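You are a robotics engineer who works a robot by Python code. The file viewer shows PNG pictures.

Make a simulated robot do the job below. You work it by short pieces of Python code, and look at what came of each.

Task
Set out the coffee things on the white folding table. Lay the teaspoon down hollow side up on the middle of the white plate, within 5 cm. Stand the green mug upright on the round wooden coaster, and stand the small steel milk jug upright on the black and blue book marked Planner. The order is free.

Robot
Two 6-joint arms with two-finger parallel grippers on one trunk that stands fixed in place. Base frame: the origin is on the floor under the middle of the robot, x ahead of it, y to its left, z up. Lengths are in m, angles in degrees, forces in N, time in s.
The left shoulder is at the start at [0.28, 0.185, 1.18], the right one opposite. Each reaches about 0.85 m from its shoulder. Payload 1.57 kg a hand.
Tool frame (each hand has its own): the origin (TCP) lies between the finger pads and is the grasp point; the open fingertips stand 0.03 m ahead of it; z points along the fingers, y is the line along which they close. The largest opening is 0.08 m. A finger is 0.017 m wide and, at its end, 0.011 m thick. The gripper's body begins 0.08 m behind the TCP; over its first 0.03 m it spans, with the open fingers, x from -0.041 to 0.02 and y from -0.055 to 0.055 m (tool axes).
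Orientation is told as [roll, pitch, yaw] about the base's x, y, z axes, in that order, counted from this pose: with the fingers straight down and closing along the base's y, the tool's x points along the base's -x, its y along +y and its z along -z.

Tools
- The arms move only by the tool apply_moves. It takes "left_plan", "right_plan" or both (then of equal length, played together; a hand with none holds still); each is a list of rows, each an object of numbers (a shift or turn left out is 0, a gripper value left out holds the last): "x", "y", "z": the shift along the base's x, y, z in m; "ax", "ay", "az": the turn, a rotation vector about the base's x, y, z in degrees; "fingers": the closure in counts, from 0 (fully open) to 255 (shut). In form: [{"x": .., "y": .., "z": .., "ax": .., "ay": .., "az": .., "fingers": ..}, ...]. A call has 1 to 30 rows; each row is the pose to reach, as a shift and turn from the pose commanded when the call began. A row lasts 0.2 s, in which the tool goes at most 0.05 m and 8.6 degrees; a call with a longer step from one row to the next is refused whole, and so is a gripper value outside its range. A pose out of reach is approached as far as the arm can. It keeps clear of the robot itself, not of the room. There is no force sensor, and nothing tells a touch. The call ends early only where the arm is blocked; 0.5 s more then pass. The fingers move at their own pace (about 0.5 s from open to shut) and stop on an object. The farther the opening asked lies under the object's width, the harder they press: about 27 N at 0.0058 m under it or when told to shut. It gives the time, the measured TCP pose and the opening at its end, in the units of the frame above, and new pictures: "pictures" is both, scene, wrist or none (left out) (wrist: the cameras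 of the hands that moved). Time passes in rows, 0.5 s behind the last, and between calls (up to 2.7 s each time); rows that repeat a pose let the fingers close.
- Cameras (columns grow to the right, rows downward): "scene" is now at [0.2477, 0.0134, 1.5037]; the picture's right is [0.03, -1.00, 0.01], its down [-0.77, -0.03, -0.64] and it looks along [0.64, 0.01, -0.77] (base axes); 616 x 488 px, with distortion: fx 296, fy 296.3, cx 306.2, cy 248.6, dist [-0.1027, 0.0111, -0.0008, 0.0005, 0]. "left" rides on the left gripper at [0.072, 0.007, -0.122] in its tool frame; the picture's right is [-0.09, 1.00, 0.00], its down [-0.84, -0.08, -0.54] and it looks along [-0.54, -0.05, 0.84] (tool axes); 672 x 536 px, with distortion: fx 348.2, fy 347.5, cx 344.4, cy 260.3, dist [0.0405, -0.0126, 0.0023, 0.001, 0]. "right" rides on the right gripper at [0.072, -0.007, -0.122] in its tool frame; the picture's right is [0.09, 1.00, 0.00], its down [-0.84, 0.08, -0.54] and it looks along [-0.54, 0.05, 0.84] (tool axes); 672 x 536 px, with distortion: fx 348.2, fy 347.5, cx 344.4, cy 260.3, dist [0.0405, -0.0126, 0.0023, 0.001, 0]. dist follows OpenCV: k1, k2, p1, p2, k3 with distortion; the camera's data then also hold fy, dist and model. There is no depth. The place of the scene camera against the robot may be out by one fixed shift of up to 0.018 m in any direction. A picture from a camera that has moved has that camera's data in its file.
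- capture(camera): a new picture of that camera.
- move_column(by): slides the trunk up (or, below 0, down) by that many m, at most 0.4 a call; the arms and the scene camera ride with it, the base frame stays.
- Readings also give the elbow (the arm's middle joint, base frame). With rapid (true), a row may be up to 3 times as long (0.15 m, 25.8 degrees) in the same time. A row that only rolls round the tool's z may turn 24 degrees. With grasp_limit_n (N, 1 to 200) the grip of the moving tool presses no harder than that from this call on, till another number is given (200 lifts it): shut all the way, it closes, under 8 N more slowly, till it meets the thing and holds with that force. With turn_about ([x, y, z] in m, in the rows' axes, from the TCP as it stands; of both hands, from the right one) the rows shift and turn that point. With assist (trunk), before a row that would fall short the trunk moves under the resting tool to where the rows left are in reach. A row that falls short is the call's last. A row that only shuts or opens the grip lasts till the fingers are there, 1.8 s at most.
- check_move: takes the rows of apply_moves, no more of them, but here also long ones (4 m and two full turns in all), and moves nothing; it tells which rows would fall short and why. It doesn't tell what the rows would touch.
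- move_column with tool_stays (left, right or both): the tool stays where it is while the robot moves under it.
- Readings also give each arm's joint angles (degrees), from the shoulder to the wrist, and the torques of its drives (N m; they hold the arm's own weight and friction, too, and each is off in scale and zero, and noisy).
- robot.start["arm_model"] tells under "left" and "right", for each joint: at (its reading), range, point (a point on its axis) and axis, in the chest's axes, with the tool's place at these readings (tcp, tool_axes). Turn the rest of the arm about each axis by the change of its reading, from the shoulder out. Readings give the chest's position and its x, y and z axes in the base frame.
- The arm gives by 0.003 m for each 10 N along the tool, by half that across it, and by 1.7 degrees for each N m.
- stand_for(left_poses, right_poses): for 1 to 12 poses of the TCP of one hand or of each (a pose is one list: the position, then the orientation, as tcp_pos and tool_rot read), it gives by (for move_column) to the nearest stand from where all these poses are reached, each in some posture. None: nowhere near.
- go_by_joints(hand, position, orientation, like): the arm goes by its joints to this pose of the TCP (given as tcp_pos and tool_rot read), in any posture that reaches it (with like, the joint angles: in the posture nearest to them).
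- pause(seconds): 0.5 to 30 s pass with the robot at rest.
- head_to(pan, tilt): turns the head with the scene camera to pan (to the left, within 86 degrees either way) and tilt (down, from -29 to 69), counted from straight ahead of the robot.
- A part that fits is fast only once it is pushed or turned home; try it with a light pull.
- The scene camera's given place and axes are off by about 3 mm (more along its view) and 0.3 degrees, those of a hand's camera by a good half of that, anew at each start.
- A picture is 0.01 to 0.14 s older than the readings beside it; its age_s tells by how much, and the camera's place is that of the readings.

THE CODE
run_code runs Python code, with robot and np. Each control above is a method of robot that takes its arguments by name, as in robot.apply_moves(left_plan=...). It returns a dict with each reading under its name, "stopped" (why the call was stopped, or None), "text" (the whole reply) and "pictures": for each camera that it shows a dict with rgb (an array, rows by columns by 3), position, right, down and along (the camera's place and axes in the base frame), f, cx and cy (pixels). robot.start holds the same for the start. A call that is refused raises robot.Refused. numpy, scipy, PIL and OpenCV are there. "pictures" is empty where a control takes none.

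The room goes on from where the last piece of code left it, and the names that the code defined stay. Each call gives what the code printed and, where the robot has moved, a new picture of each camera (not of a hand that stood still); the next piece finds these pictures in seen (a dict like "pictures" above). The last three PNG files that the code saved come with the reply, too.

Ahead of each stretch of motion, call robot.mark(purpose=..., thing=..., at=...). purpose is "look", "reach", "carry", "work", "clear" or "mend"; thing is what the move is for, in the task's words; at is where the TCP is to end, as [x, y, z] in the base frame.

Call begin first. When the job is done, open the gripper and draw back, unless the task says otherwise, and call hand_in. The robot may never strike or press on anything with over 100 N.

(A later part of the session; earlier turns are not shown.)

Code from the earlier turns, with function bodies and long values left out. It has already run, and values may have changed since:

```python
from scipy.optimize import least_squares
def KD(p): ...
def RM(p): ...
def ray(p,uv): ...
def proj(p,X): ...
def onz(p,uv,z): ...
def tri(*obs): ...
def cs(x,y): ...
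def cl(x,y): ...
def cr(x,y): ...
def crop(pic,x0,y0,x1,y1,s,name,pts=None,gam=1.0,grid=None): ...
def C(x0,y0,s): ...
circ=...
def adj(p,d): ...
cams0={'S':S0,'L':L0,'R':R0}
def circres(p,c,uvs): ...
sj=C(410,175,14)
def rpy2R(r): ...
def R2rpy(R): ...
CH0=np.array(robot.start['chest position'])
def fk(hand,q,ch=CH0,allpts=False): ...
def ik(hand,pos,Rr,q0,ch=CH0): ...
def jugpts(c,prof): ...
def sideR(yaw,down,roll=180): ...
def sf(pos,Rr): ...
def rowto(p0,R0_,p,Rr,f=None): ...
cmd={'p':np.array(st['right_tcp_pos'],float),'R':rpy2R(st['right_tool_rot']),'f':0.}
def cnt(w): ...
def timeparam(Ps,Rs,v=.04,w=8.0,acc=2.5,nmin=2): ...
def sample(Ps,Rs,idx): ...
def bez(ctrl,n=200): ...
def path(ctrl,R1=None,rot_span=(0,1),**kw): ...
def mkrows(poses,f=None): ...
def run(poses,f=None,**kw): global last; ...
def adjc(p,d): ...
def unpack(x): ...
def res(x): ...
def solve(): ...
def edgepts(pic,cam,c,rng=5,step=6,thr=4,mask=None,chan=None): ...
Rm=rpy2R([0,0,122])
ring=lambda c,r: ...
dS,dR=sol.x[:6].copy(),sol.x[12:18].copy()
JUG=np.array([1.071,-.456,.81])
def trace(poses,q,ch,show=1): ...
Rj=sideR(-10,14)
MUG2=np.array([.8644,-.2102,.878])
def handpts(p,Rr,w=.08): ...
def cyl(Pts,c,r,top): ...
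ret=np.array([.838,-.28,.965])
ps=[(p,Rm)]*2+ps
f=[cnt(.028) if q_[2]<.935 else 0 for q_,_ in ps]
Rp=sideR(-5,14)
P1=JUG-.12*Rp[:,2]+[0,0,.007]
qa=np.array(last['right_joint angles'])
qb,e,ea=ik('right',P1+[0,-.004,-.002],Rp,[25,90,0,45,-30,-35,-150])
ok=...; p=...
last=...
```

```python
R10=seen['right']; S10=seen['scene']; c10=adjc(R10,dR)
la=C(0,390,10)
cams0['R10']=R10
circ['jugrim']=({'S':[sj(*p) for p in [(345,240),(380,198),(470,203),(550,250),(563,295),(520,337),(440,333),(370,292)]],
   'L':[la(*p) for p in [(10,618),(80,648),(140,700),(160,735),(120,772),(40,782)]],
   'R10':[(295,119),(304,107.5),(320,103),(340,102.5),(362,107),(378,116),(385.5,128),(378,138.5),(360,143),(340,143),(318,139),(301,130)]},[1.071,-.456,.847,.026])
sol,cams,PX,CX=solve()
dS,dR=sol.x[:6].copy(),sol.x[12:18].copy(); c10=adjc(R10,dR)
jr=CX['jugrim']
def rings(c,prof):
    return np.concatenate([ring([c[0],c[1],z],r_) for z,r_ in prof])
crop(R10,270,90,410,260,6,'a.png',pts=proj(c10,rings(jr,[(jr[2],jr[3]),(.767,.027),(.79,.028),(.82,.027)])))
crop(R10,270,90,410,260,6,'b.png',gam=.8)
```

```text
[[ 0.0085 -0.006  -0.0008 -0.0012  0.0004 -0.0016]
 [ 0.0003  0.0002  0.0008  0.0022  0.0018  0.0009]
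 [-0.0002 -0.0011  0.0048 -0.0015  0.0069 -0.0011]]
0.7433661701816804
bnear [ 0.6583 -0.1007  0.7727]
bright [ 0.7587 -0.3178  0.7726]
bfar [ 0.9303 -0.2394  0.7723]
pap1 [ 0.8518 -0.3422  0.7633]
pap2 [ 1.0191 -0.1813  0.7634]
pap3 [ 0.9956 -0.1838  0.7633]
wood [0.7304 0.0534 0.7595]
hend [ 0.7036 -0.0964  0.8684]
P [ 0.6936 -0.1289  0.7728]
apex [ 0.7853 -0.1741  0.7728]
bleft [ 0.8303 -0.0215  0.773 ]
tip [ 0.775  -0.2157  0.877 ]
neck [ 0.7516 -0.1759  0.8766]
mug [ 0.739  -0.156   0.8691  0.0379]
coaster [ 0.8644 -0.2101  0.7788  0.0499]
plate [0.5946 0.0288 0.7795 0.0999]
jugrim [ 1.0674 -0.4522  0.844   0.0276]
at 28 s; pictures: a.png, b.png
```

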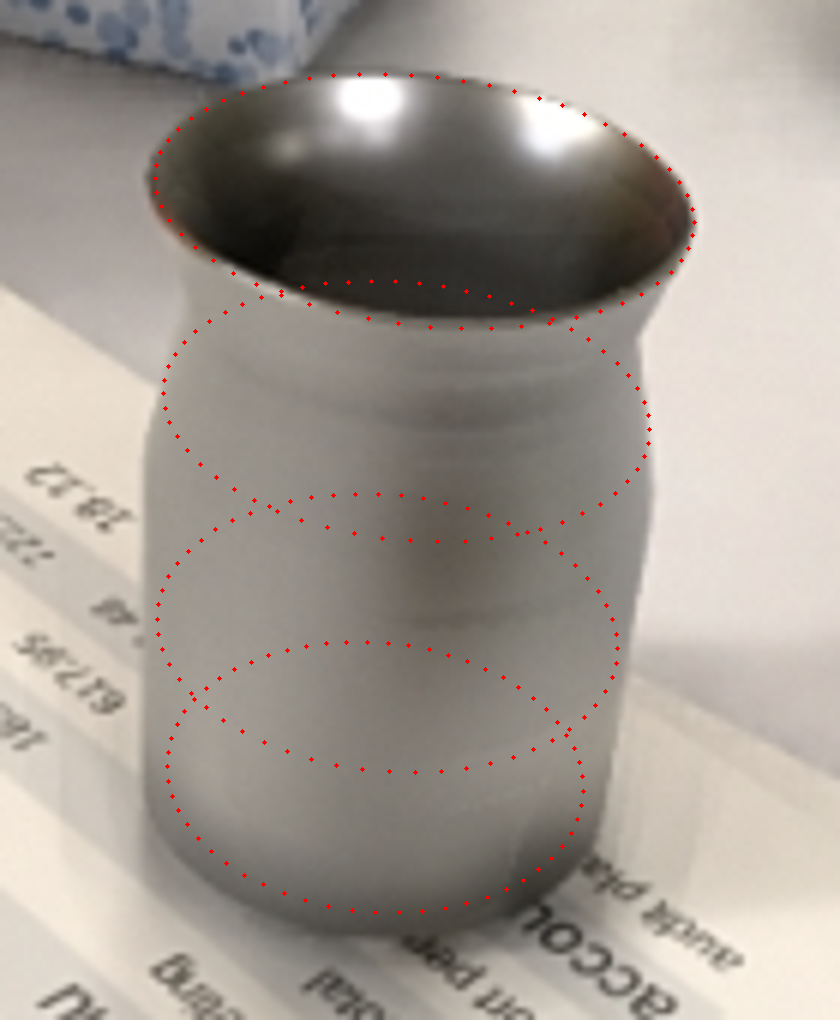

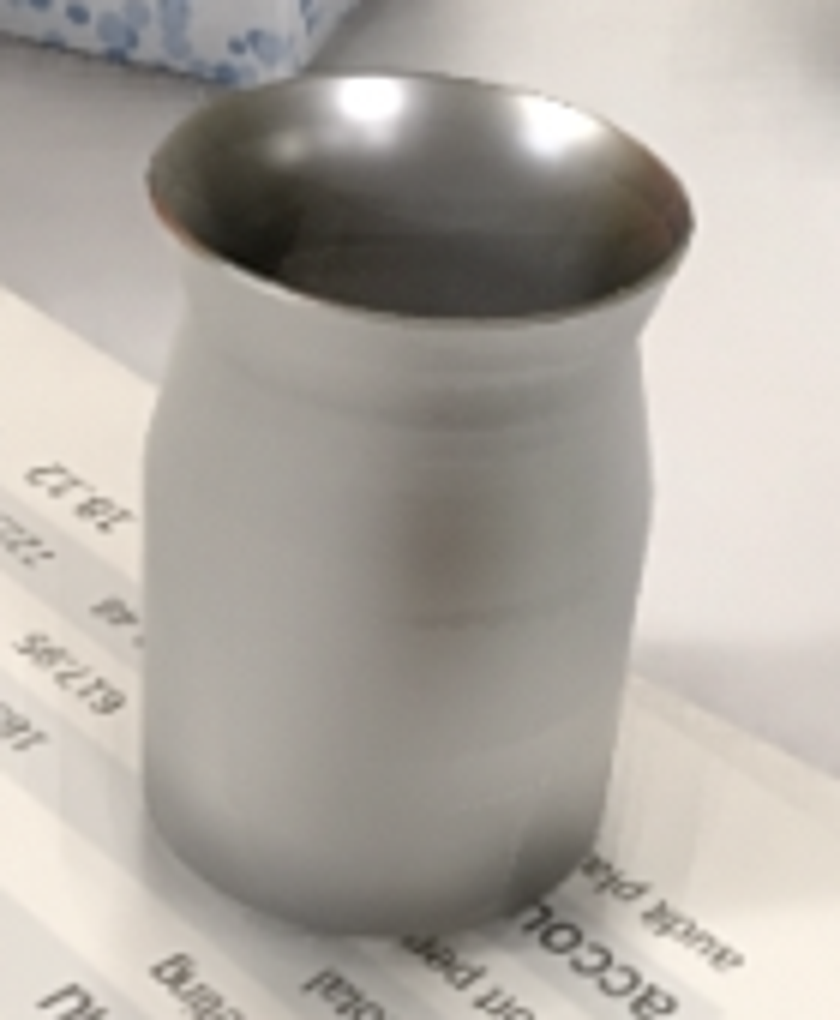

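```python
JUG=np.array([1.068,-.4535,.80])
Rj=sideR(-9,14); G=JUG-.010*Rj[:,2]
ps=path([G],Rj,v=.025,acc=2.5)
trace(ps,np.array(last['right_joint angles']),CH0+[0,0,-.27])
ql,e,ea=ik('left',*fk('left',last['left_joint angles']),last['left_joint angles'],CH0+[0,0,-.27]); print('left',ql,e,ea)
robot.mark(purpose='reach',thing='milk jug',at=list(map(float,G)))
r=robot.move_column(by=-.27,tool_stays='both'); last=r
print(r['stopped'],r['text'])
```

```text
[ 0.9596 -0.4461  0.8441] [  28.   55.   79.  -40.  -35. -151.] 0.0 0.0 wrist [ 0.742 -0.43   0.897] elb [ 0.53 -0.32  1.07]
[ 0.9734 -0.4469  0.8383] [  27.   57.   75.  -40.  -34. -150.] 0.0 0.0 wrist [ 0.756 -0.429  0.891] elb [ 0.54 -0.32  1.06]
[ 0.9953 -0.4482  0.8291] [  26.   61.   68.  -40.  -30. -149.] 0.0 0.0 wrist [ 0.778 -0.427  0.881] elb [ 0.55 -0.32  1.04]
[ 1.0182 -0.4496  0.8194] [  25.   66.   58.  -41.  -26. -146.] 0.0 0.0 wrist [ 0.802 -0.425  0.872] elb [ 0.57 -0.32  1.01]
[ 1.0401 -0.4509  0.8102] [  24.   72.   48.  -45.  -21. -140.] 0.0 0.0 wrist [ 0.824 -0.423  0.863] elb [ 0.58 -0.31  0.98]
[ 1.0538 -0.4517  0.8044] [  23.   77.   38.  -53.  -17. -132.] 0.0 0.0 wrist [ 0.838 -0.422  0.857] elb [ 0.58 -0.31  0.95]
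[ 1.0584 -0.452   0.8024] [  23.   79.   34.  -57.  -16. -127.] 0.0 0.0 wrist [ 0.843 -0.422  0.855] elb [ 0.58 -0.31  0.94]
left [-1.4996 -4.6111  0.     93.8492 -0.2357 90.6613  1.5753] 3.152427400121712e-13 5.283276509699118e-15
None time: 32.8
left_tcp_pos: [0.5806, 0.1851, 1.0547]
left_tool_rot: [-0.1, -0.1, 0.0]
left_grip_width: 0.0799
left_joint angles: [-1.5, -4.5, 0.0, 94.0, -0.3, 90.5, 1.6]
left_joint torques: [-0.54, -5.14, -0.25, -5.84, -0.04, -0.15, -0.07]
left_elbow: [0.2867, 0.1851, 1.2422]
right_tcp_pos: [0.9556, -0.4451, 0.8457]
right_tool_rot: [-0.8, 76.0, 174.0]
right_grip_width: 0.0797
right_joint angles: [28.4, 54.3, 0.0, 80.1, -40.6, -36.3, -150.7]
right_joint torques: [0.14, -17.35, -0.32, -5.47, 0.28, -0.95, 0.01]
right_elbow: [0.5332, -0.323, 1.0759]
trunk travel left (down, up): [-0.505, 0.485]
chest position: [0.279, 0.005, 0.9118]
chest axes: [[1.0, 0.0, 0.0002], [0.0, 1.0, -0.007], [-0.0002, 0.007, 1.0]]
head pan, tilt: [1.8, 50.5]
at 33 s; pictures: scene
```

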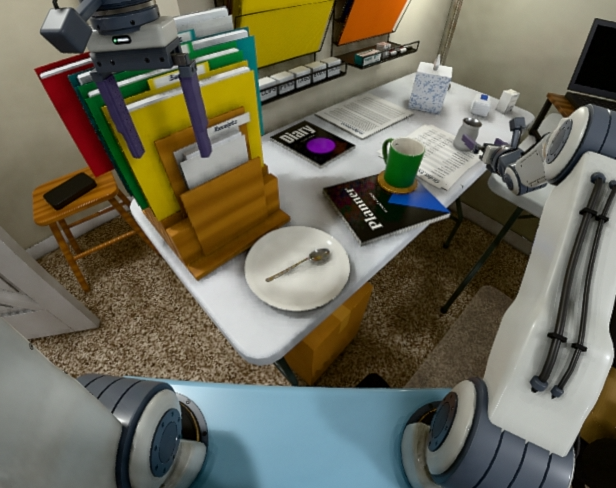

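```python
S11=seen['scene']
R11=robot.capture(camera='right')['pictures']['right']; c11=adjc(R11,dR)
crop(R11,270,90,410,260,6,'a.png',pts=proj(c11,rings(JUG,[(.8445,.0275),(.7655,.0295),(.81,.0295)])))
tp=np.array(last['right_tcp_pos']);tR=rpy2R(last['right_tool_rot'])
ft=np.array([tp+tR@[.0085,sy*.04,.03] for sy in(1,-1)])
print(proj(c11,ft),proj(R11,ft))
cmd['p']=tp.copy()
ps=path([G],Rj,v=.025,acc=2.5)
print(robot.check_move(right_plan=mkrows(ps))['text'])
crop(R11,200,170,480,260,4,'b.png')
```

```text
[[427.8751 208.976 ]
 [250.6197 193.2912]] [[427.3415 208.5459]
 [255.3609 193.7198]]
every row is in reach
at 33 s; pictures: scene, a.png, b.png
```

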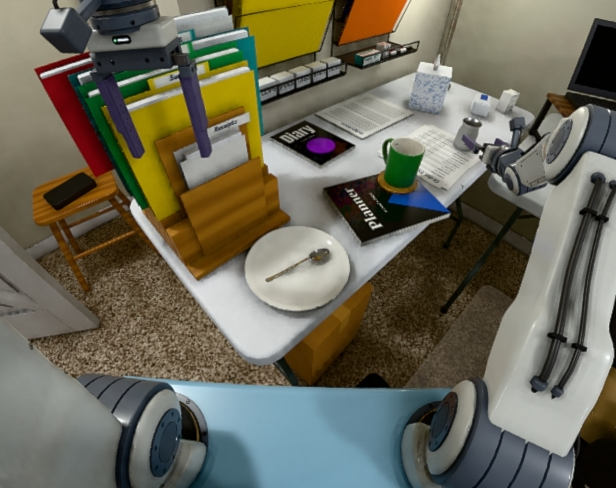

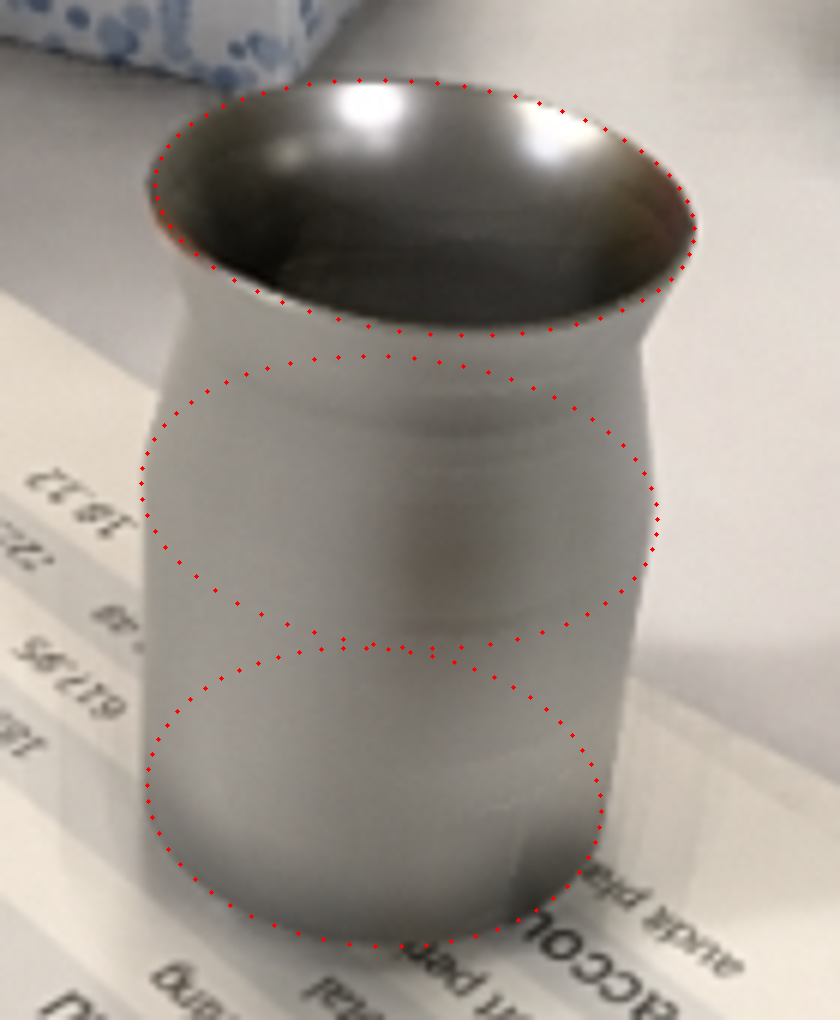

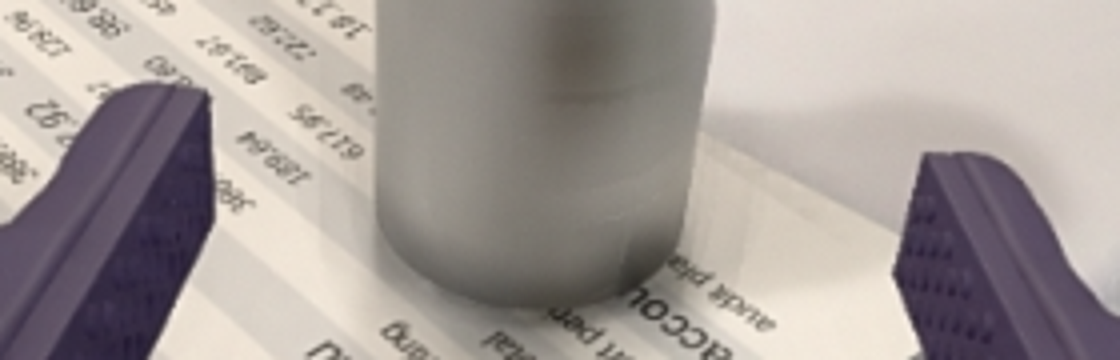

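```python
G=JUG-.010*Rj[:,2]+[0,.0008,0]
ps=path([G],Rj,v=.025,acc=2.5)
robot.mark(purpose='reach',thing='milk jug',at=list(map(float,G)))
r=run(ps)
```

```text
7 rows; stopped: None
time: 35.5
left_tcp_pos: [0.5807, 0.1851, 1.0543]
left_tool_rot: [-0.1, -0.1, 0.0]
left_grip_width: 0.0799
left_joint angles: [-1.5, -4.5, 0.0, 94.1, -0.3, 90.4, 1.6]
left_joint torques: [-0.65, -4.86, -0.27, -6.15, -0.04, -0.08, -0.04]
left_elbow: [0.2867, 0.1851, 1.2422]
right_tcp_pos: [1.0586, -0.4538, 0.8019]
right_tool_rot: [0.1, 76.2, 171.0]
right_grip_width: 0.0797
right_joint angles: [23.1, 79.5, 0.0, 34.1, -56.0, -16.5, -128.1]
right_joint torques: [-0.21, -20.11, -0.18, -6.24, 0.1, -0.56, 0.08]
right_elbow: [0.583, -0.3139, 0.9392]
right joints allow a turn about the tool's z of: [300.0, -40.0]
trunk travel left (down, up): [-0.505, 0.485]
chest position: [0.279, 0.005, 0.9118]
chest axes: [[1.0, 0.0, 0.0001], [0.0, 1.0, -0.007], [-0.0001, 0.007, 1.0]]
head pan, tilt: [1.8, 50.5]
err [ 0.0002 -0.0026 -0.0005] [-0.055  -0.1938 -0.0971]
at 35 s; pictures: scene, right
```

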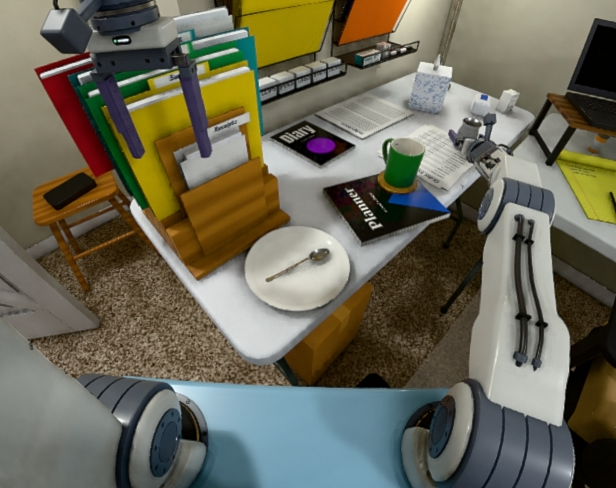

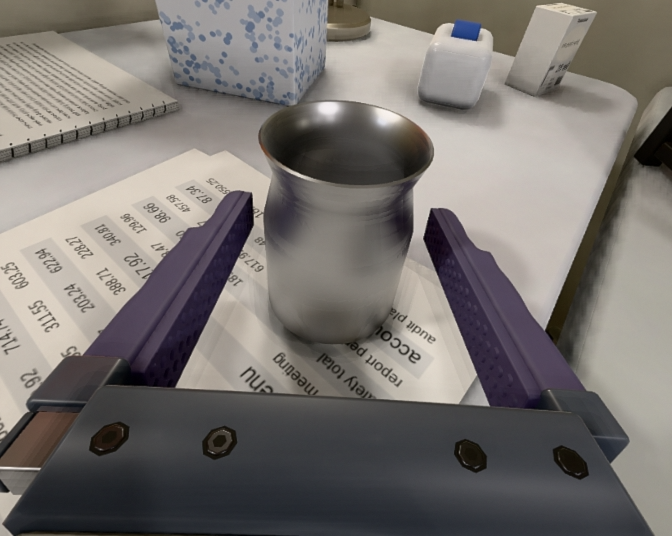

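```python
R12=seen['right']; c12=adjc(R12,dR)
crop(R12,230,85,460,360,4,'a.png',pts=proj(c12,rings(JUG,[(.8445,.0275),(.7655,.0295),(.81,.0295)])))
e12=edgepts(R12,c12,[JUG[0],JUG[1],.8445,.0275],rng=6,step=10)
s_=least_squares(lambda c:circres(c12,c,np.array(e12)),[JUG[0],JUG[1],.8445,.0275],loss='soft_l1',x_scale=.01) if False else None
s_=least_squares(lambda c:circres(c12,[c[0],c[1],c[2],.0277],np.array(e12)),[JUG[0],JUG[1],.8445],loss='soft_l1',x_scale=.01)
tp=np.array(last['right_tcp_pos']);tR=rpy2R(last['right_tool_rot'])
inh=tR.T@(np.array([s_.x[0],s_.x[1],.80])-tp); print(s_.x,'axis in hand',inh)
if inh[2]<.018 and abs(inh[1])<.004:
    robot.mark(purpose='reach',thing='milk jug',at=list(map(float,G)))
    r=run([(cmd['p'],cmd['R'])],f=[255],grasp_limit_n=20)
```

```text
[ 1.069  -0.4528  0.8449] axis in hand [ 0.0006 -0.0026  0.0102]
1 rows; stopped: None
time: 36.5
left_tcp_pos: [0.5806, 0.1851, 1.0543]
left_tool_rot: [-0.1, -0.1, 0.0]
left_grip_width: 0.0799
left_joint angles: [-1.5, -4.6, 0.0, 94.1, -0.3, 90.4, 1.6]
left_joint torques: [-0.67, -4.8, -0.24, -6.21, -0.04, -0.07, -0.05]
left_elbow: [0.2879, 0.1855, 1.2401]
right_tcp_pos: [1.059, -0.4532, 0.8013]
right_tool_rot: [0.9, 76.2, 171.6]
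right_grip_width: 0.0572
right_joint angles: [23.0, 79.6, 0.0, 34.1, -55.7, -16.4, -128.6]
right_joint torques: [0.14, -21.34, -0.3, -6.15, 0.27, -0.81, -0.01]
right_elbow: [0.583, -0.3139, 0.9392]
right joints allow a turn about the tool's z of: [300.0, -40.0]
trunk travel left (down, up): [-0.505, 0.485]
chest position: [0.279, 0.005, 0.9118]
chest axes: [[1.0, 0.0, 0.0001], [0.0, 1.0, -0.007], [-0.0001, 0.007, 1.0]]
head pan, tilt: [1.8, 50.5]
err [ 0.0006 -0.002  -0.0011] [-0.244  -0.165  -0.2736]
at 36 s; pictures: scene, right, a.png
```

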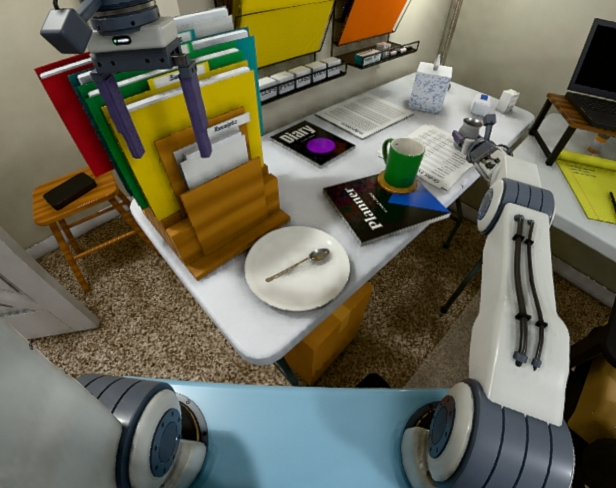

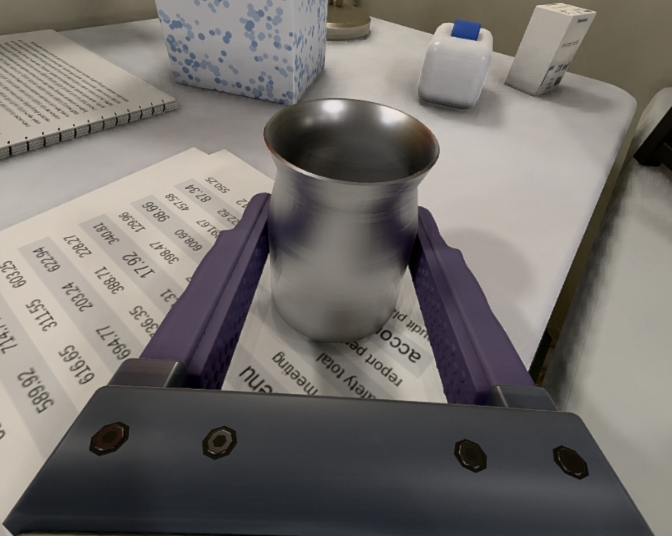

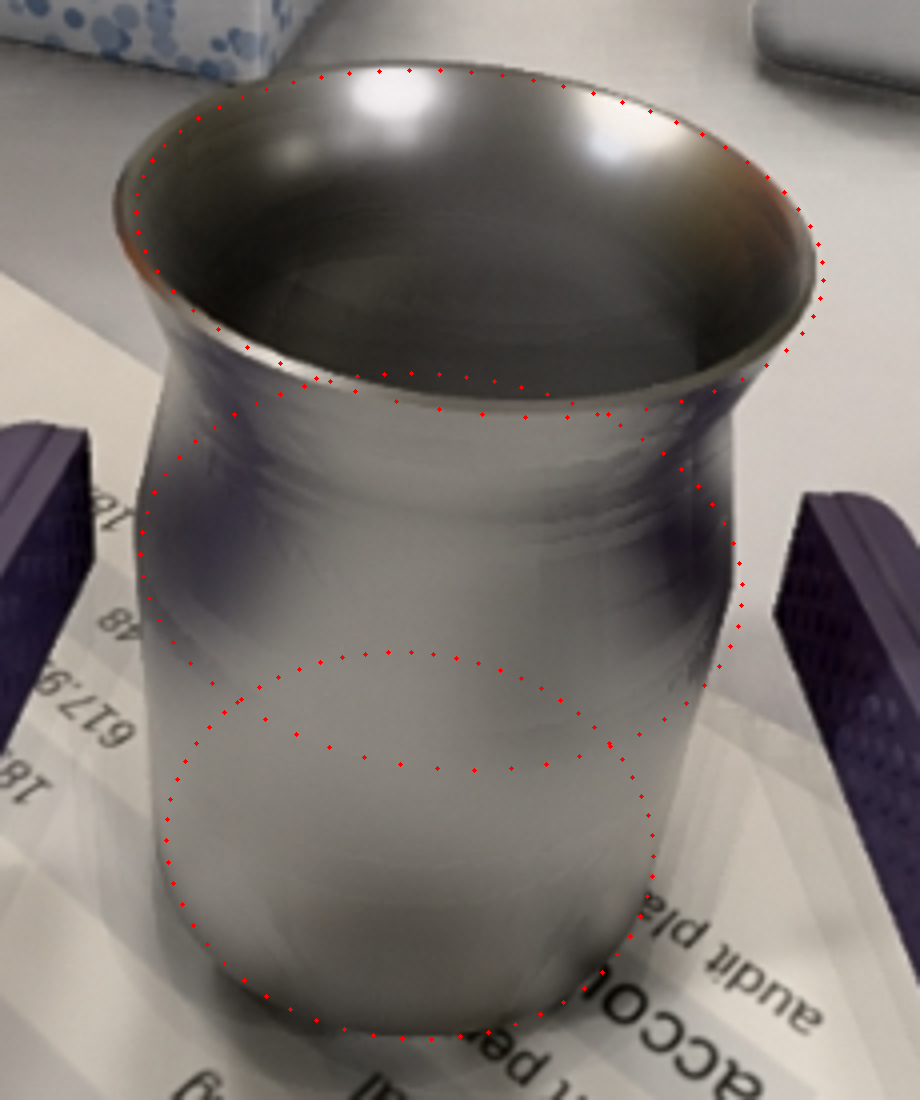

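```python
R13=seen['right']; tcp13=np.array(last['right_tcp_pos']); tR13=rpy2R(last['right_tool_rot'])
Rq=sideR(32,14)
DEST=np.array([.762,-.15,.80+.0100])
place=DEST-.0105*Rq[:,2]; place[2]=tcp13[2]+.010
pre=place+[0,0,.014]
ctrl=[cmd['p']+[-.012,.003,.11],[.80,-.43,.85],[.66,-.36,.86],[.745,-.165,.885],pre]
ps=path(ctrl,Rq,rot_span=(.08,.92),v=.032,acc=3)
trace(ps+[(place,Rq)],np.array(last['right_joint angles']),np.array(last['chest position']))
for p,Rr in ps:
    ax=p+.0105*Rr[:,2]; H=handpts(p,Rr,.058)
    print(round(np.linalg.norm(ax[:2]-MUG2[:2])-.07,3),round(cyl(H,MUG2,.04,.878),3),round(H[:,2].min(),3),end=' | ')
print(len(ps),robot.check_move(right_plan=mkrows(ps+[(place,Rq)]))['text'])
```

```text
[ 1.0576 -0.451   0.8075] [  22.   78.   37.  -54.  -16. -131.] 0.0 0.0 wrist [ 0.842 -0.421  0.86 ] elb [ 0.58 -0.31  0.95]
[ 1.0524 -0.4503  0.8219] [  23.   74.   42.  -51.  -17. -134.] 0.0 0.0 wrist [ 0.837 -0.42   0.874] elb [ 0.58 -0.31  0.97]
[ 1.0353 -0.4482  0.8404] [  23.   67.   53.  -43.  -20. -142.] 0.0 0.0 wrist [ 0.82  -0.419  0.893] elb [ 0.57 -0.31  1.01]
[ 1.0081 -0.4443  0.8535] [  25.   61.   64.  -44.  -27. -144.] 0.0 0.0 wrist [ 0.791 -0.425  0.906] elb [ 0.55 -0.32  1.04]
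[ 0.9788 -0.4392  0.8606] [  27.   55.   74.  -46.  -32. -145.] 0.0 0.0 wrist [ 0.761 -0.43   0.913] elb [ 0.54 -0.32  1.07]
[ 0.9491 -0.4328  0.8644] [  29.   51.   82.  -48.  -38. -146.] 0.0 0.0 wrist [ 0.731 -0.434  0.917] elb [ 0.52 -0.32  1.09]
[ 0.9196 -0.425   0.8664] [  31.   47.   90.  -50.  -43. -147.] 0.0 0.0 wrist [ 0.701 -0.437  0.919] elb [ 0.51 -0.32  1.11]
[ 0.8906 -0.4155  0.8673] [  32.   44.   97.  -53.  -47. -149.] 0.0 0.0 wrist [ 0.673 -0.438  0.92 ] elb [ 0.49 -0.32  1.12]
[ 0.8621 -0.4042  0.8674] [  34.   41.  103.  -55.  -52. -150.] 0.0 0.0 wrist [ 0.646 -0.436  0.92 ] elb [ 0.48 -0.32  1.13]
[ 0.8348 -0.3906  0.867 ] [  36.   39.  109.  -58.  -55. -152.] 0.0 0.0 wrist [ 0.62  -0.433  0.919] elb [ 0.47 -0.32  1.15]
[ 0.8089 -0.3743  0.8665] [  37.   36.  114.  -60.  -59. -154.] 0.0 0.0 wrist [ 0.596 -0.427  0.919] elb [ 0.46 -0.32  1.16]
[ 0.7853 -0.3549  0.8659] [  38.   34.  120.  -62.  -62. -156.] 0.0 0.0 wrist [ 0.575 -0.417  0.918] elb [ 0.45 -0.32  1.16]
[ 0.765  -0.332   0.8653] [  38.   32.  125.  -64.  -64. -158.] 0.0 0.0 wrist [ 0.558 -0.405  0.918] elb [ 0.44 -0.31  1.17]
[ 0.7492 -0.3059  0.8646] [  37.   30.  129.  -64.  -66. -161.] 0.0 0.0 wrist [ 0.545 -0.388  0.917] elb [ 0.44 -0.31  1.18]
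[ 0.7389 -0.2772  0.8636] [  35.   29.  133.  -64.  -67. -163.] 0.0 0.0 wrist [ 0.539 -0.369  0.916] elb [ 0.44 -0.3   1.18]
[ 0.7343 -0.247   0.8619] [  32.   28.  135.  -63.  -68. -165.] 0.0 0.0 wrist [ 0.539 -0.348  0.914] elb [ 0.44 -0.29  1.18]
[ 0.7352 -0.2167  0.8586] [  28.   28.  136.  -61.  -68. -166.] 0.0 0.0 wrist [ 0.545 -0.327  0.911] elb [ 0.45 -0.28  1.18]
[ 0.7408 -0.1874  0.8521] [  23.   30.  136.  -59.  -68. -167.] 0.0 0.0 wrist [ 0.555 -0.307  0.905] elb [ 0.46 -0.26  1.18]
[ 0.7482 -0.1656  0.8415] [  19.   32.  136.  -54.  -69. -170.] 0.0 0.0 wrist [ 0.563 -0.285  0.894] elb [ 0.47 -0.25  1.17]
[ 0.7525 -0.1567  0.8301] [  17.   34.  135.  -52.  -69. -172.] 0.0 0.0 wrist [ 0.567 -0.276  0.883] elb [ 0.48 -0.25  1.16]
[ 0.7534 -0.1554  0.8253] [  17.   35.  135.  -51.  -70. -172.] 0.2 0.2 wrist [ 0.569 -0.275  0.878] elb [ 0.49 -0.25  1.16]
[ 0.7534 -0.1554  0.8113] [  17.   37.  134.  -52.  -70. -172.] 1.7 1.4 wrist [ 0.571 -0.278  0.867] elb [ 0.5  -0.25  1.15]
0.246 0.12 0.787 | 0.243 0.12 0.801 | 0.23 0.123 0.82 | 0.211 0.126 0.833 | 0.191 0.122 0.84 | 0.172 0.122 0.844 | 0.154 0.122 0.846 | 0.138 0.122 0.847 | 0.123 0.111 0.847 | 0.11 0.096 0.847 | 0.098 0.083 0.846 | 0.088 0.074 0.845 | 0.079 0.07 0.845 | 0.07 0.071 0.844 | 0.062 0.074 0.843 | 0.055 0.062 0.841 | 0.05 0.046 0.838 | 0.048 0.036 0.832 | 0.049 0.034 0.821 | 0.049 0.034 0.81 | 0.049 0.033 0.805 | 21 every row is in reach
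at 36 s; pictures: scene
```

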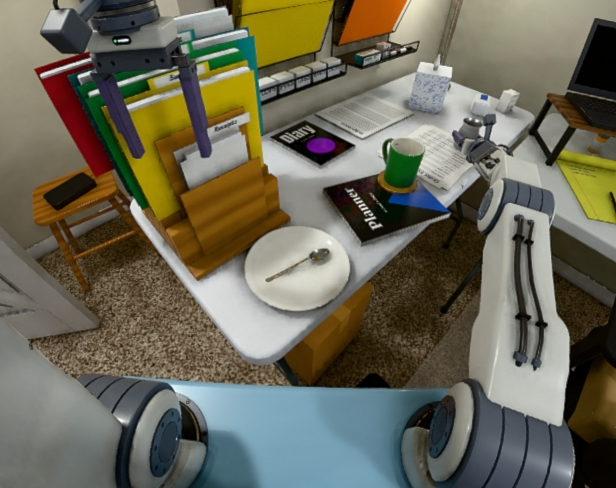

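```python
Rq=sideR(45,14)
DEST=np.array([.759,-.148,.81])
place=DEST-.0105*Rq[:,2]; place[2]=tcp13[2]+.010
pre=place+[0,0,.014]
ctrl=[cmd['p']+[-.012,.003,.11],[.80,-.43,.85],[.66,-.36,.86],[.738,-.172,.885],pre]
ps=path(ctrl,Rq,rot_span=(.08,.92),v=.032,acc=3)
qe=trace(ps+[(place,Rq)],np.array(last['right_joint angles']),np.array(last['chest position']),show=2)
cl_=[]
for p,Rr in ps:
    ax=p+.0105*Rr[:,2]; H=handpts(p,Rr,.058)
    cl_.append([np.linalg.norm(ax[:2]-MUG2[:2])-.07,cyl(H,MUG2,.04,.878)])
cl_=np.array(cl_).min(0); print(cl_,'open at place',cyl(handpts(place,Rq,.08),MUG2,.04,.878))
ck=robot.check_move(right_plan=mkrows(ps+[(place,Rq)]))['text']; print(len(ps),ck)
if cl_.min()>.025 and qe[6]>-167 and 'every row' in ck:
    robot.mark(purpose='carry',thing='milk jug',at=list(map(float,place)))
    r=run(ps)
```

```text
[ 1.0576 -0.451   0.8075] [  22.   78.   37.  -54.  -16. -131.] 0.0 0.0 wrist [ 0.842 -0.421  0.86 ] elb [ 0.58 -0.31  0.95]
[ 1.0352 -0.4482  0.8405] [  23.   67.   53.  -43.  -20. -142.] 0.0 0.0 wrist [ 0.819 -0.419  0.893] elb [ 0.57 -0.31  1.01]
[ 0.9783 -0.4391  0.8606] [  27.   56.   73.  -50.  -33. -142.] 0.0 0.0 wrist [ 0.76  -0.437  0.913] elb [ 0.54 -0.32  1.07]
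[ 0.9189 -0.425   0.8665] [  32.   48.   88.  -57.  -45. -143.] 0.0 0.0 wrist [ 0.702 -0.45   0.919] elb [ 0.51 -0.33  1.1 ]
[ 0.8611 -0.4044  0.8674] [  36.   43.   99.  -64.  -54. -145.] 0.0 0.0 wrist [ 0.648 -0.456  0.92 ] elb [ 0.48 -0.33  1.13]
[ 0.8074 -0.3747  0.8665] [  39.   38.  109.  -71.  -62. -149.] 0.0 0.0 wrist [ 0.602 -0.453  0.919] elb [ 0.46 -0.34  1.15]
[ 0.7628 -0.3329  0.8653] [  41.   35.  118.  -76.  -67. -153.] 0.0 0.0 wrist [ 0.568 -0.436  0.918] elb [ 0.44 -0.33  1.16]
[ 0.7359 -0.2781  0.8636] [  38.   32.  125.  -79.  -70. -157.] 0.0 0.0 wrist [ 0.555 -0.404  0.916] elb [ 0.44 -0.31  1.17]
[ 0.7321 -0.2174  0.8583] [  32.   32.  128.  -79.  -71. -159.] 0.0 0.0 wrist [ 0.568 -0.365  0.911] elb [ 0.45 -0.29  1.17]
[ 0.7457 -0.1663  0.8408] [  24.   35.  127.  -74.  -70. -162.] 0.0 0.0 wrist [ 0.591 -0.325  0.893] elb [ 0.48 -0.28  1.16]
[ 0.7518 -0.1552  0.8253] [  22.   38.  127.  -71.  -70. -165.] 0.0 0.0 wrist [ 0.597 -0.314  0.878] elb [ 0.49 -0.27  1.15]
[ 0.7518 -0.1552  0.8113] [  22.   40.  126.  -70.  -71. -167.] 0.0 0.0 wrist [ 0.597 -0.314  0.864] elb [ 0.5  -0.28  1.14]
[0.0524 0.0376] open at place 0.028136022091801653
21 every row is in reach
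21 rows; stopped: None
time: 41.9
left_tcp_pos: [0.5806, 0.1852, 1.0543]
left_tool_rot: [-0.1, -0.1, 0.0]
left_grip_width: 0.0799
left_joint angles: [-1.5, -4.6, 0.0, 94.1, -0.3, 90.4, 1.6]
left_joint torques: [-0.7, -4.72, -0.22, -6.09, -0.05, -0.1, -0.05]
left_elbow: [0.2885, 0.1828, 1.2405]
right_tcp_pos: [0.7512, -0.1543, 0.8276]
right_tool_rot: [0.3, 75.8, -134.6]
right_grip_width: 0.0571
right_joint angles: [22.4, 37.6, 0.0, 126.5, -72.0, -70.6, -164.3]
right_joint torques: [-0.17, -13.14, -0.38, -2.49, 0.34, -1.1, 0.01]
right_elbow: [0.4918, -0.2683, 1.1517]
right joints allow a turn about the tool's z of: [330.0, 0.0]
trunk travel left (down, up): [-0.505, 0.485]
chest position: [0.2789, 0.0051, 0.9119]
chest axes: [[1.0, 0.0, 0.0002], [0.0, 1.0, -0.007], [-0.0002, 0.007, 1.0]]
head pan, tilt: [1.8, 50.5]
err [-0.0006  0.0009  0.0023] [-0.1934  0.0891  0.109 ]
at 42 s; pictures: scene, right
```

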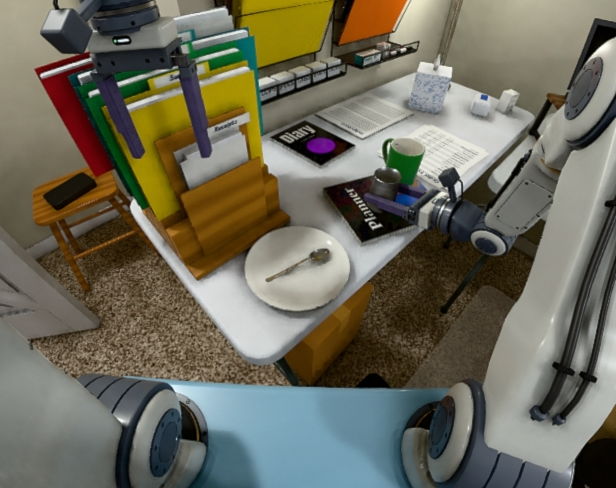

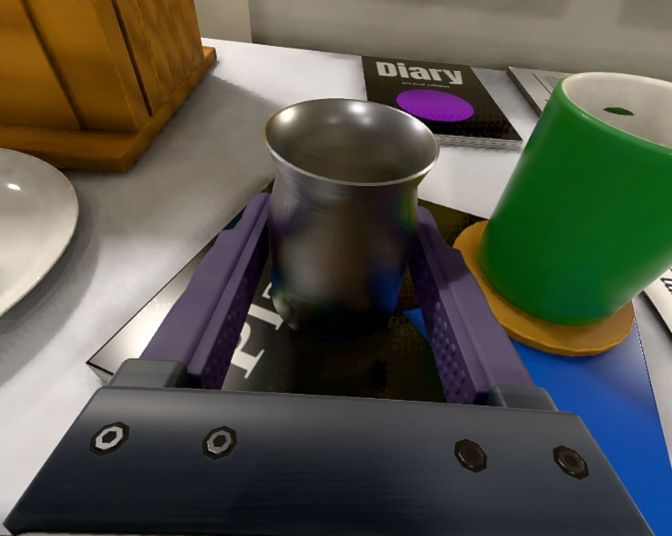

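```python
R14=seen['right']; c14=adjc(R14,dR)
print('bnear',tri((c14,(86.5,363)),(cams['R6'],(333.5,249)),(cams['L'],cl(474,94))),proj(c14,PX['bnear']))
print('apex',tri((c14,(404,311.5)),(cams['R7'],(228.5,89.5)),(cams['R6'],(247.5,77.5))),proj(c14,PX['apex']))
c13=adjc(R13,dR)
def rimfit(pic,cam,c0):
    e=edgepts(pic,cam,list(c0)+[.0277],rng=5,step=10)
    return least_squares(lambda c:circres(cam,[c[0],c[1],c[2],.0277],np.array(e)),c0,loss='soft_l1',x_scale=.01).x
a13=rimfit(R13,c13,[1.069,-.4545,.845]); h13=tR13.T@(a13-tcp13)
tp=np.array(last['right_tcp_pos']);tR=rpy2R(last['right_tool_rot'])
a14=rimfit(R14,c14,list(tp+tR@h13)); print(a13,a14,h13,tR.T@(a14-tp))
tgt=place+[0,0,-.0015]
ps=path([tgt],v=.006,acc=1.5)
print(robot.check_move(right_plan=mkrows(ps))['text'])
robot.mark(purpose='carry',thing='milk jug',at=list(map(float,tgt)))
r=run(ps)
```

```text
bnear (array([ 0.6582, -0.1005,  0.7726]), [0.0001, 0.0007, 0.0006]) [[ 86.7372 363.1029]]
apex (array([ 0.7851, -0.1747,  0.7757]), [0.001, 0.0014, 0.0004]) [[400.7797 312.1882]]
[ 1.0699 -0.4542  0.8456] [ 0.7591 -0.1471  0.8707] [ 0.0457 -0.0006  0.    ] [ 0.0444  0.0005 -0.0002]
every row is in reach
5 rows; stopped: None
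time: 43.1
left_tcp_pos: [0.5804, 0.1852, 1.0545]
left_tool_rot: [-0.1, -0.1, 0.0]
left_grip_width: 0.0799
left_joint angles: [-1.5, -4.6, 0.0, 94.1, -0.3, 90.4, 1.6]
left_joint torques: [-0.72, -4.83, -0.29, -5.82, -0.04, -0.16, -0.05]
left_elbow: [0.2885, 0.1828, 1.2405]
right_tcp_pos: [0.7516, -0.1567, 0.813]
right_tool_rot: [0.3, 76.3, -134.6]
right_grip_width: 0.0571
right_joint angles: [22.6, 40.6, 0.0, 125.8, -71.3, -71.8, -166.6]
right_joint torques: [0.35, -9.99, -0.21, -2.03, 0.08, 0.35, -0.02]
right_elbow: [0.5022, -0.2795, 1.1373]
right joints allow a turn about the tool's z of: [340.0, 0.0]
trunk travel left (down, up): [-0.505, 0.485]
chest position: [0.2787, 0.0051, 0.9121]
chest axes: [[1.0, 0.0, 0.0004], [0.0, 1.0, -0.007], [-0.0004, 0.007, 1.0]]
head pan, tilt: [1.8, 50.5]
err [-0.0002 -0.0015  0.0032] [ 0.1623 -0.2623  0.1087]
at 43 s; pictures: scene, right
```

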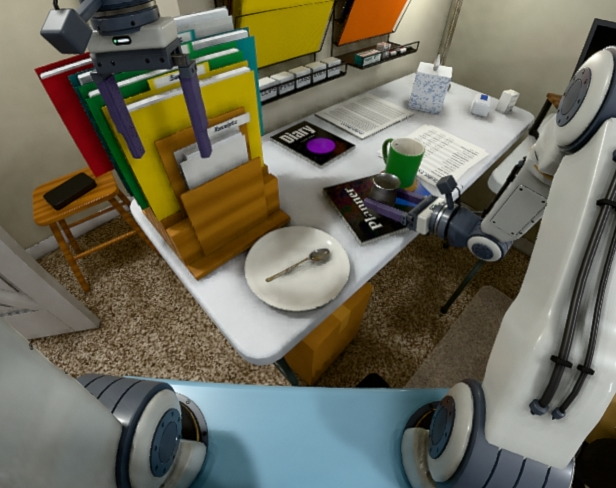

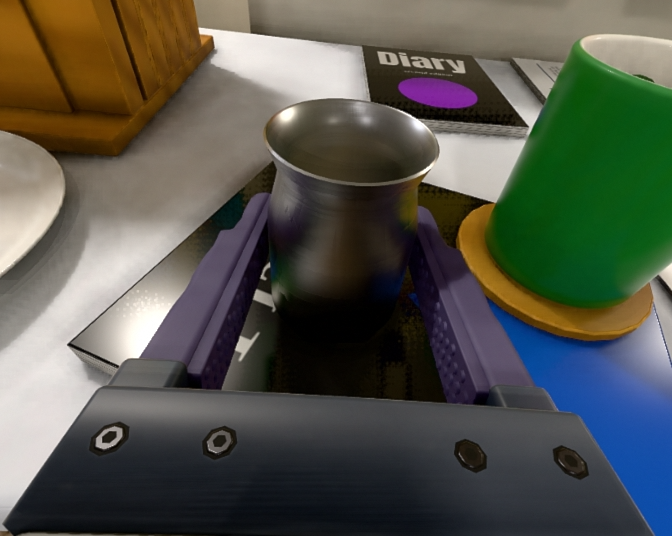

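```python
p=cmd['p']+[0,0,.002]
dh=np.array([np.cos(np.radians(45)),np.sin(np.radians(45)),0])
ret=p-.11*dh+[0,0,.08]
ps=[(p,Rq)]*2+path([p-.06*dh+[0,0,.018],ret],v=.03,acc=2.5)
trace(ps,np.array(last['right_joint angles']),np.array(last['chest position']),show=2)
ck=robot.check_move(right_plan=mkrows(ps))['text']; print(ck)
if 'every row' in ck:
    robot.mark(purpose='clear',thing='milk jug',at=list(map(float,ret)))
    r=run(ps,f=0)
```

```text
[ 0.7518 -0.1552  0.8118] [  22.   40.  126.  -70.  -71. -167.] 0.0 0.0 wrist [ 0.597 -0.314  0.864] elb [ 0.5  -0.28  1.14]
[ 0.7484 -0.1586  0.8115] [  22.   40.  127.  -71.  -71. -167.] 0.0 0.0 wrist [ 0.594 -0.317  0.864] elb [ 0.5  -0.28  1.14]
[ 0.7235 -0.1835  0.8285] [  28.   36.  130.  -77.  -72. -166.] 0.0 0.0 wrist [ 0.569 -0.342  0.881] elb [ 0.48 -0.29  1.15]
[ 0.6952 -0.2118  0.8593] [  35.   30.  132.  -85.  -74. -161.] 0.0 0.0 wrist [ 0.541 -0.37   0.912] elb [ 0.44 -0.3   1.18]
[ 0.6763 -0.2307  0.8879] [  40.   25.  132.  -91.  -75. -156.] 0.0 0.0 wrist [ 0.522 -0.389  0.94 ] elb [ 0.41 -0.3   1.19]
[ 0.674  -0.233   0.8918] [  40.   24.  132.  -91.  -75. -156.] 0.0 0.0 wrist [ 0.52  -0.391  0.944] elb [ 0.41 -0.3   1.2 ]
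every row is in reach
10 rows; stopped: None
time: 45.5
left_tcp_pos: [0.5806, 0.1851, 1.0543]
left_tool_rot: [-0.1, -0.1, 0.0]
left_grip_width: 0.0799
left_joint angles: [-1.5, -4.5, 0.0, 94.1, -0.3, 90.4, 1.6]
left_joint torques: [-0.71, -5.11, -0.27, -6.0, -0.04, -0.09, -0.05]
left_elbow: [0.2885, 0.1828, 1.2405]
right_tcp_pos: [0.6742, -0.2331, 0.8898]
right_tool_rot: [0.5, 76.2, -134.5]
right_grip_width: 0.0801
right_joint angles: [41.2, 25.0, 0.0, 131.8, -92.0, -76.1, -155.9]
right_joint torques: [0.54, -9.86, -0.28, -3.25, 0.29, -1.02, 0.08]
right_elbow: [0.409, -0.2979, 1.195]
right joints allow a turn about the tool's z of: [320.0, -10.0]
trunk travel left (down, up): [-0.505, 0.485]
chest position: [0.2789, 0.005, 0.9118]
chest axes: [[1.0, 0.0, 0.0002], [0.0, 1.0, -0.007], [-0.0002, 0.007, 1.0]]
head pan, tilt: [1.8, 50.5]
err [ 0.0002 -0.0001 -0.002 ] [ 0.0575 -0.2261  0.0146]
at 46 s; pictures: scene, right
```

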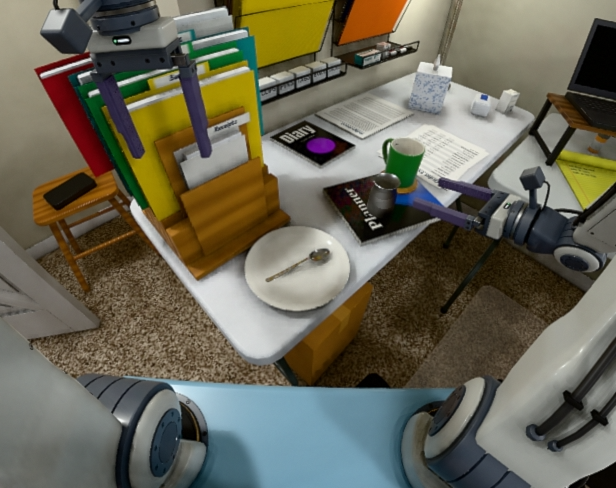

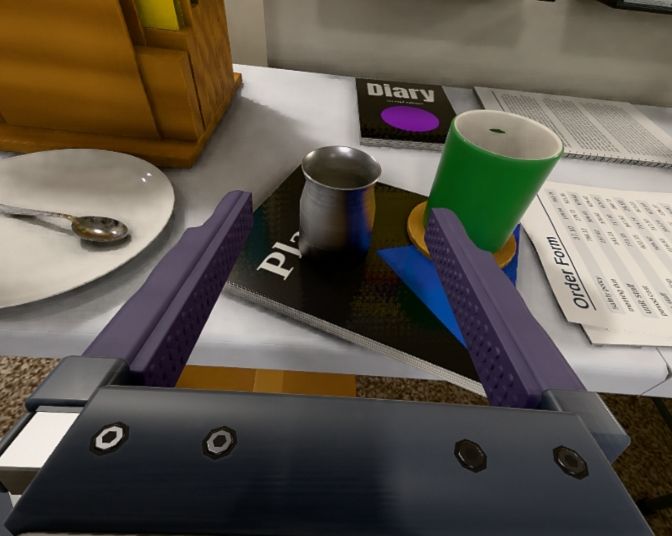

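```python
R15=seen['right']; S15=seen['scene']; c15=adjc(R15,dR); s15=adj(S15,dS)
ov=np.r_[rings([.759,-.149],[(.856,.0277),(.776,.029)]),ring([.8644,-.2101,.876],.038),ring([.8644,-.2101,.78],.05),ring([.5946,.0288,.78],.1),[PX[k] for k in('bnear','bright','bfar','bleft','pap1','pap2')]]
crop(R15,0,90,672,420,2,'a.png',pts=proj(c15,ov),gam=.8)
crop(S15,230,110,500,320,5,'b.png',gam=.8)
crop(R15,0,180,150,270,7,'c.png')
a,b=onz(s15,(266,280),.77),onz(s15,(330,251),.777); print('spoon middle off plate centre',(a+b)[:2]/2-CX['plate'][:2])
```

```text
spoon middle off plate centre [-0.0003 -0.0032]
at 46 s; pictures: a.png, b.png, c.png
```

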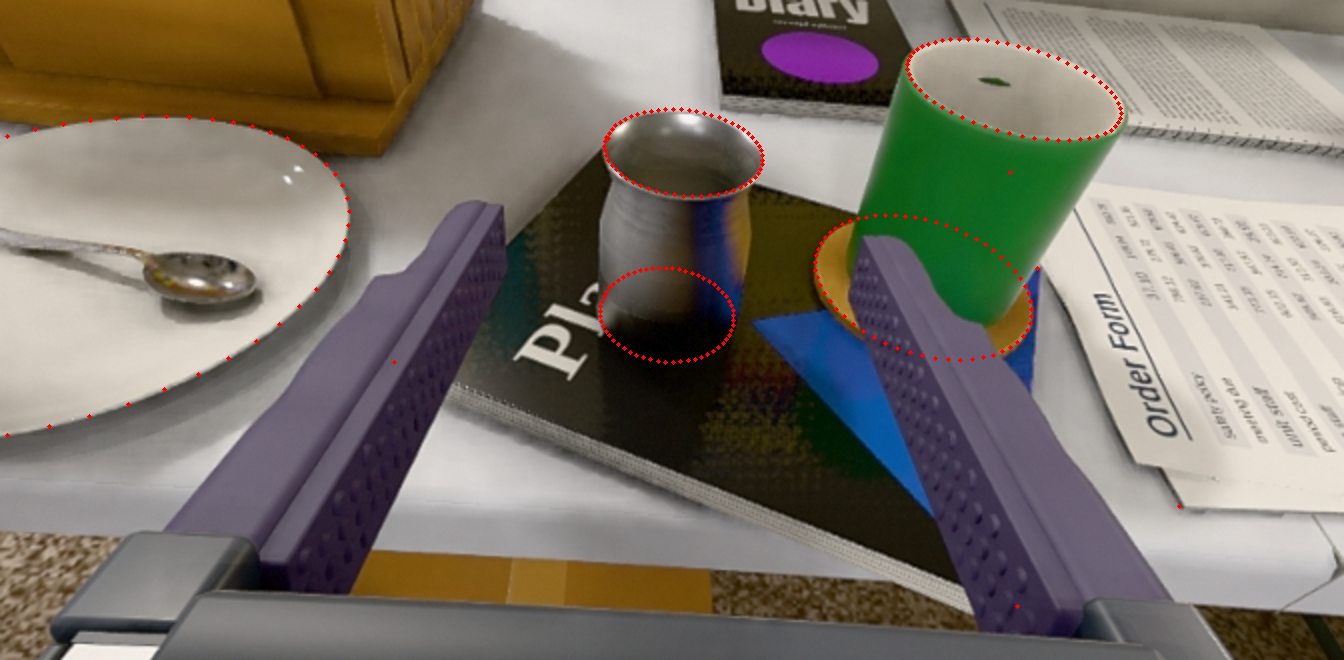

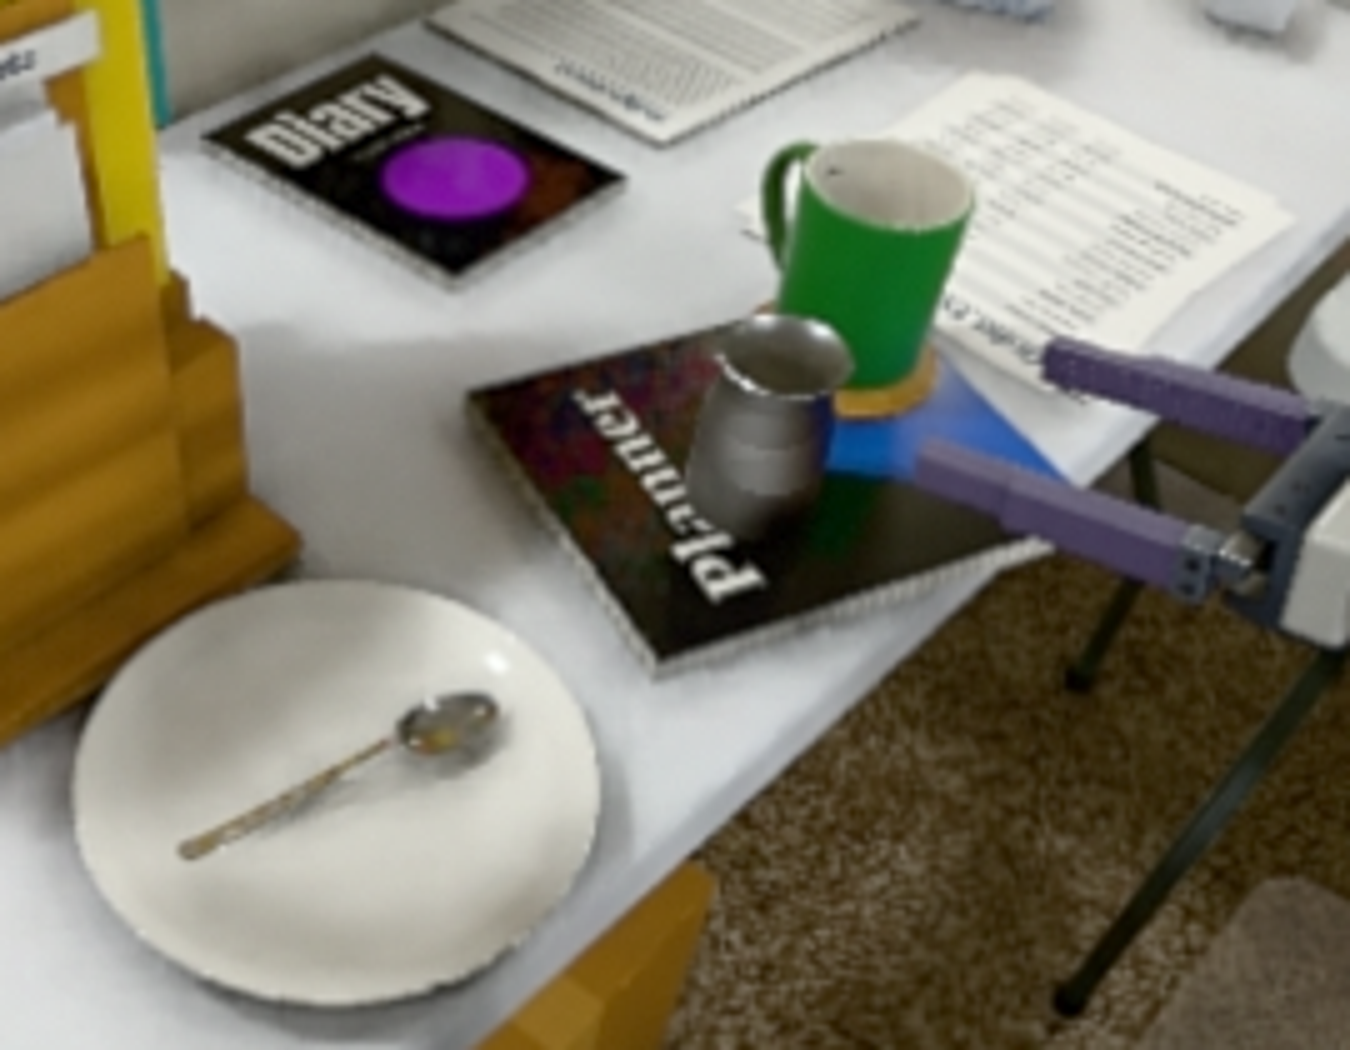

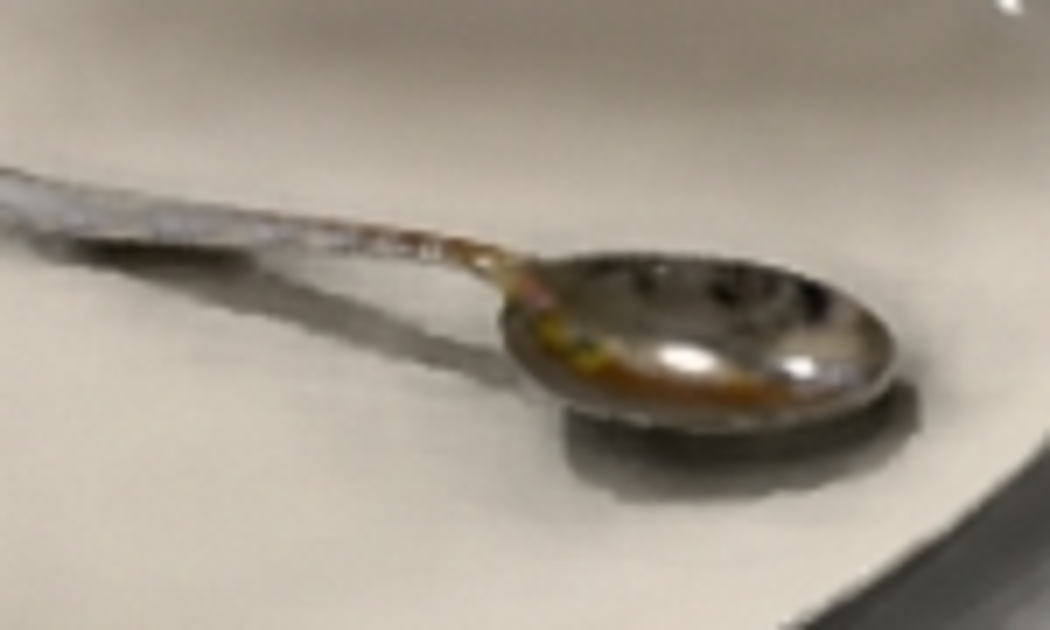

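Request:
hand_in()

```text
Handed in.
```

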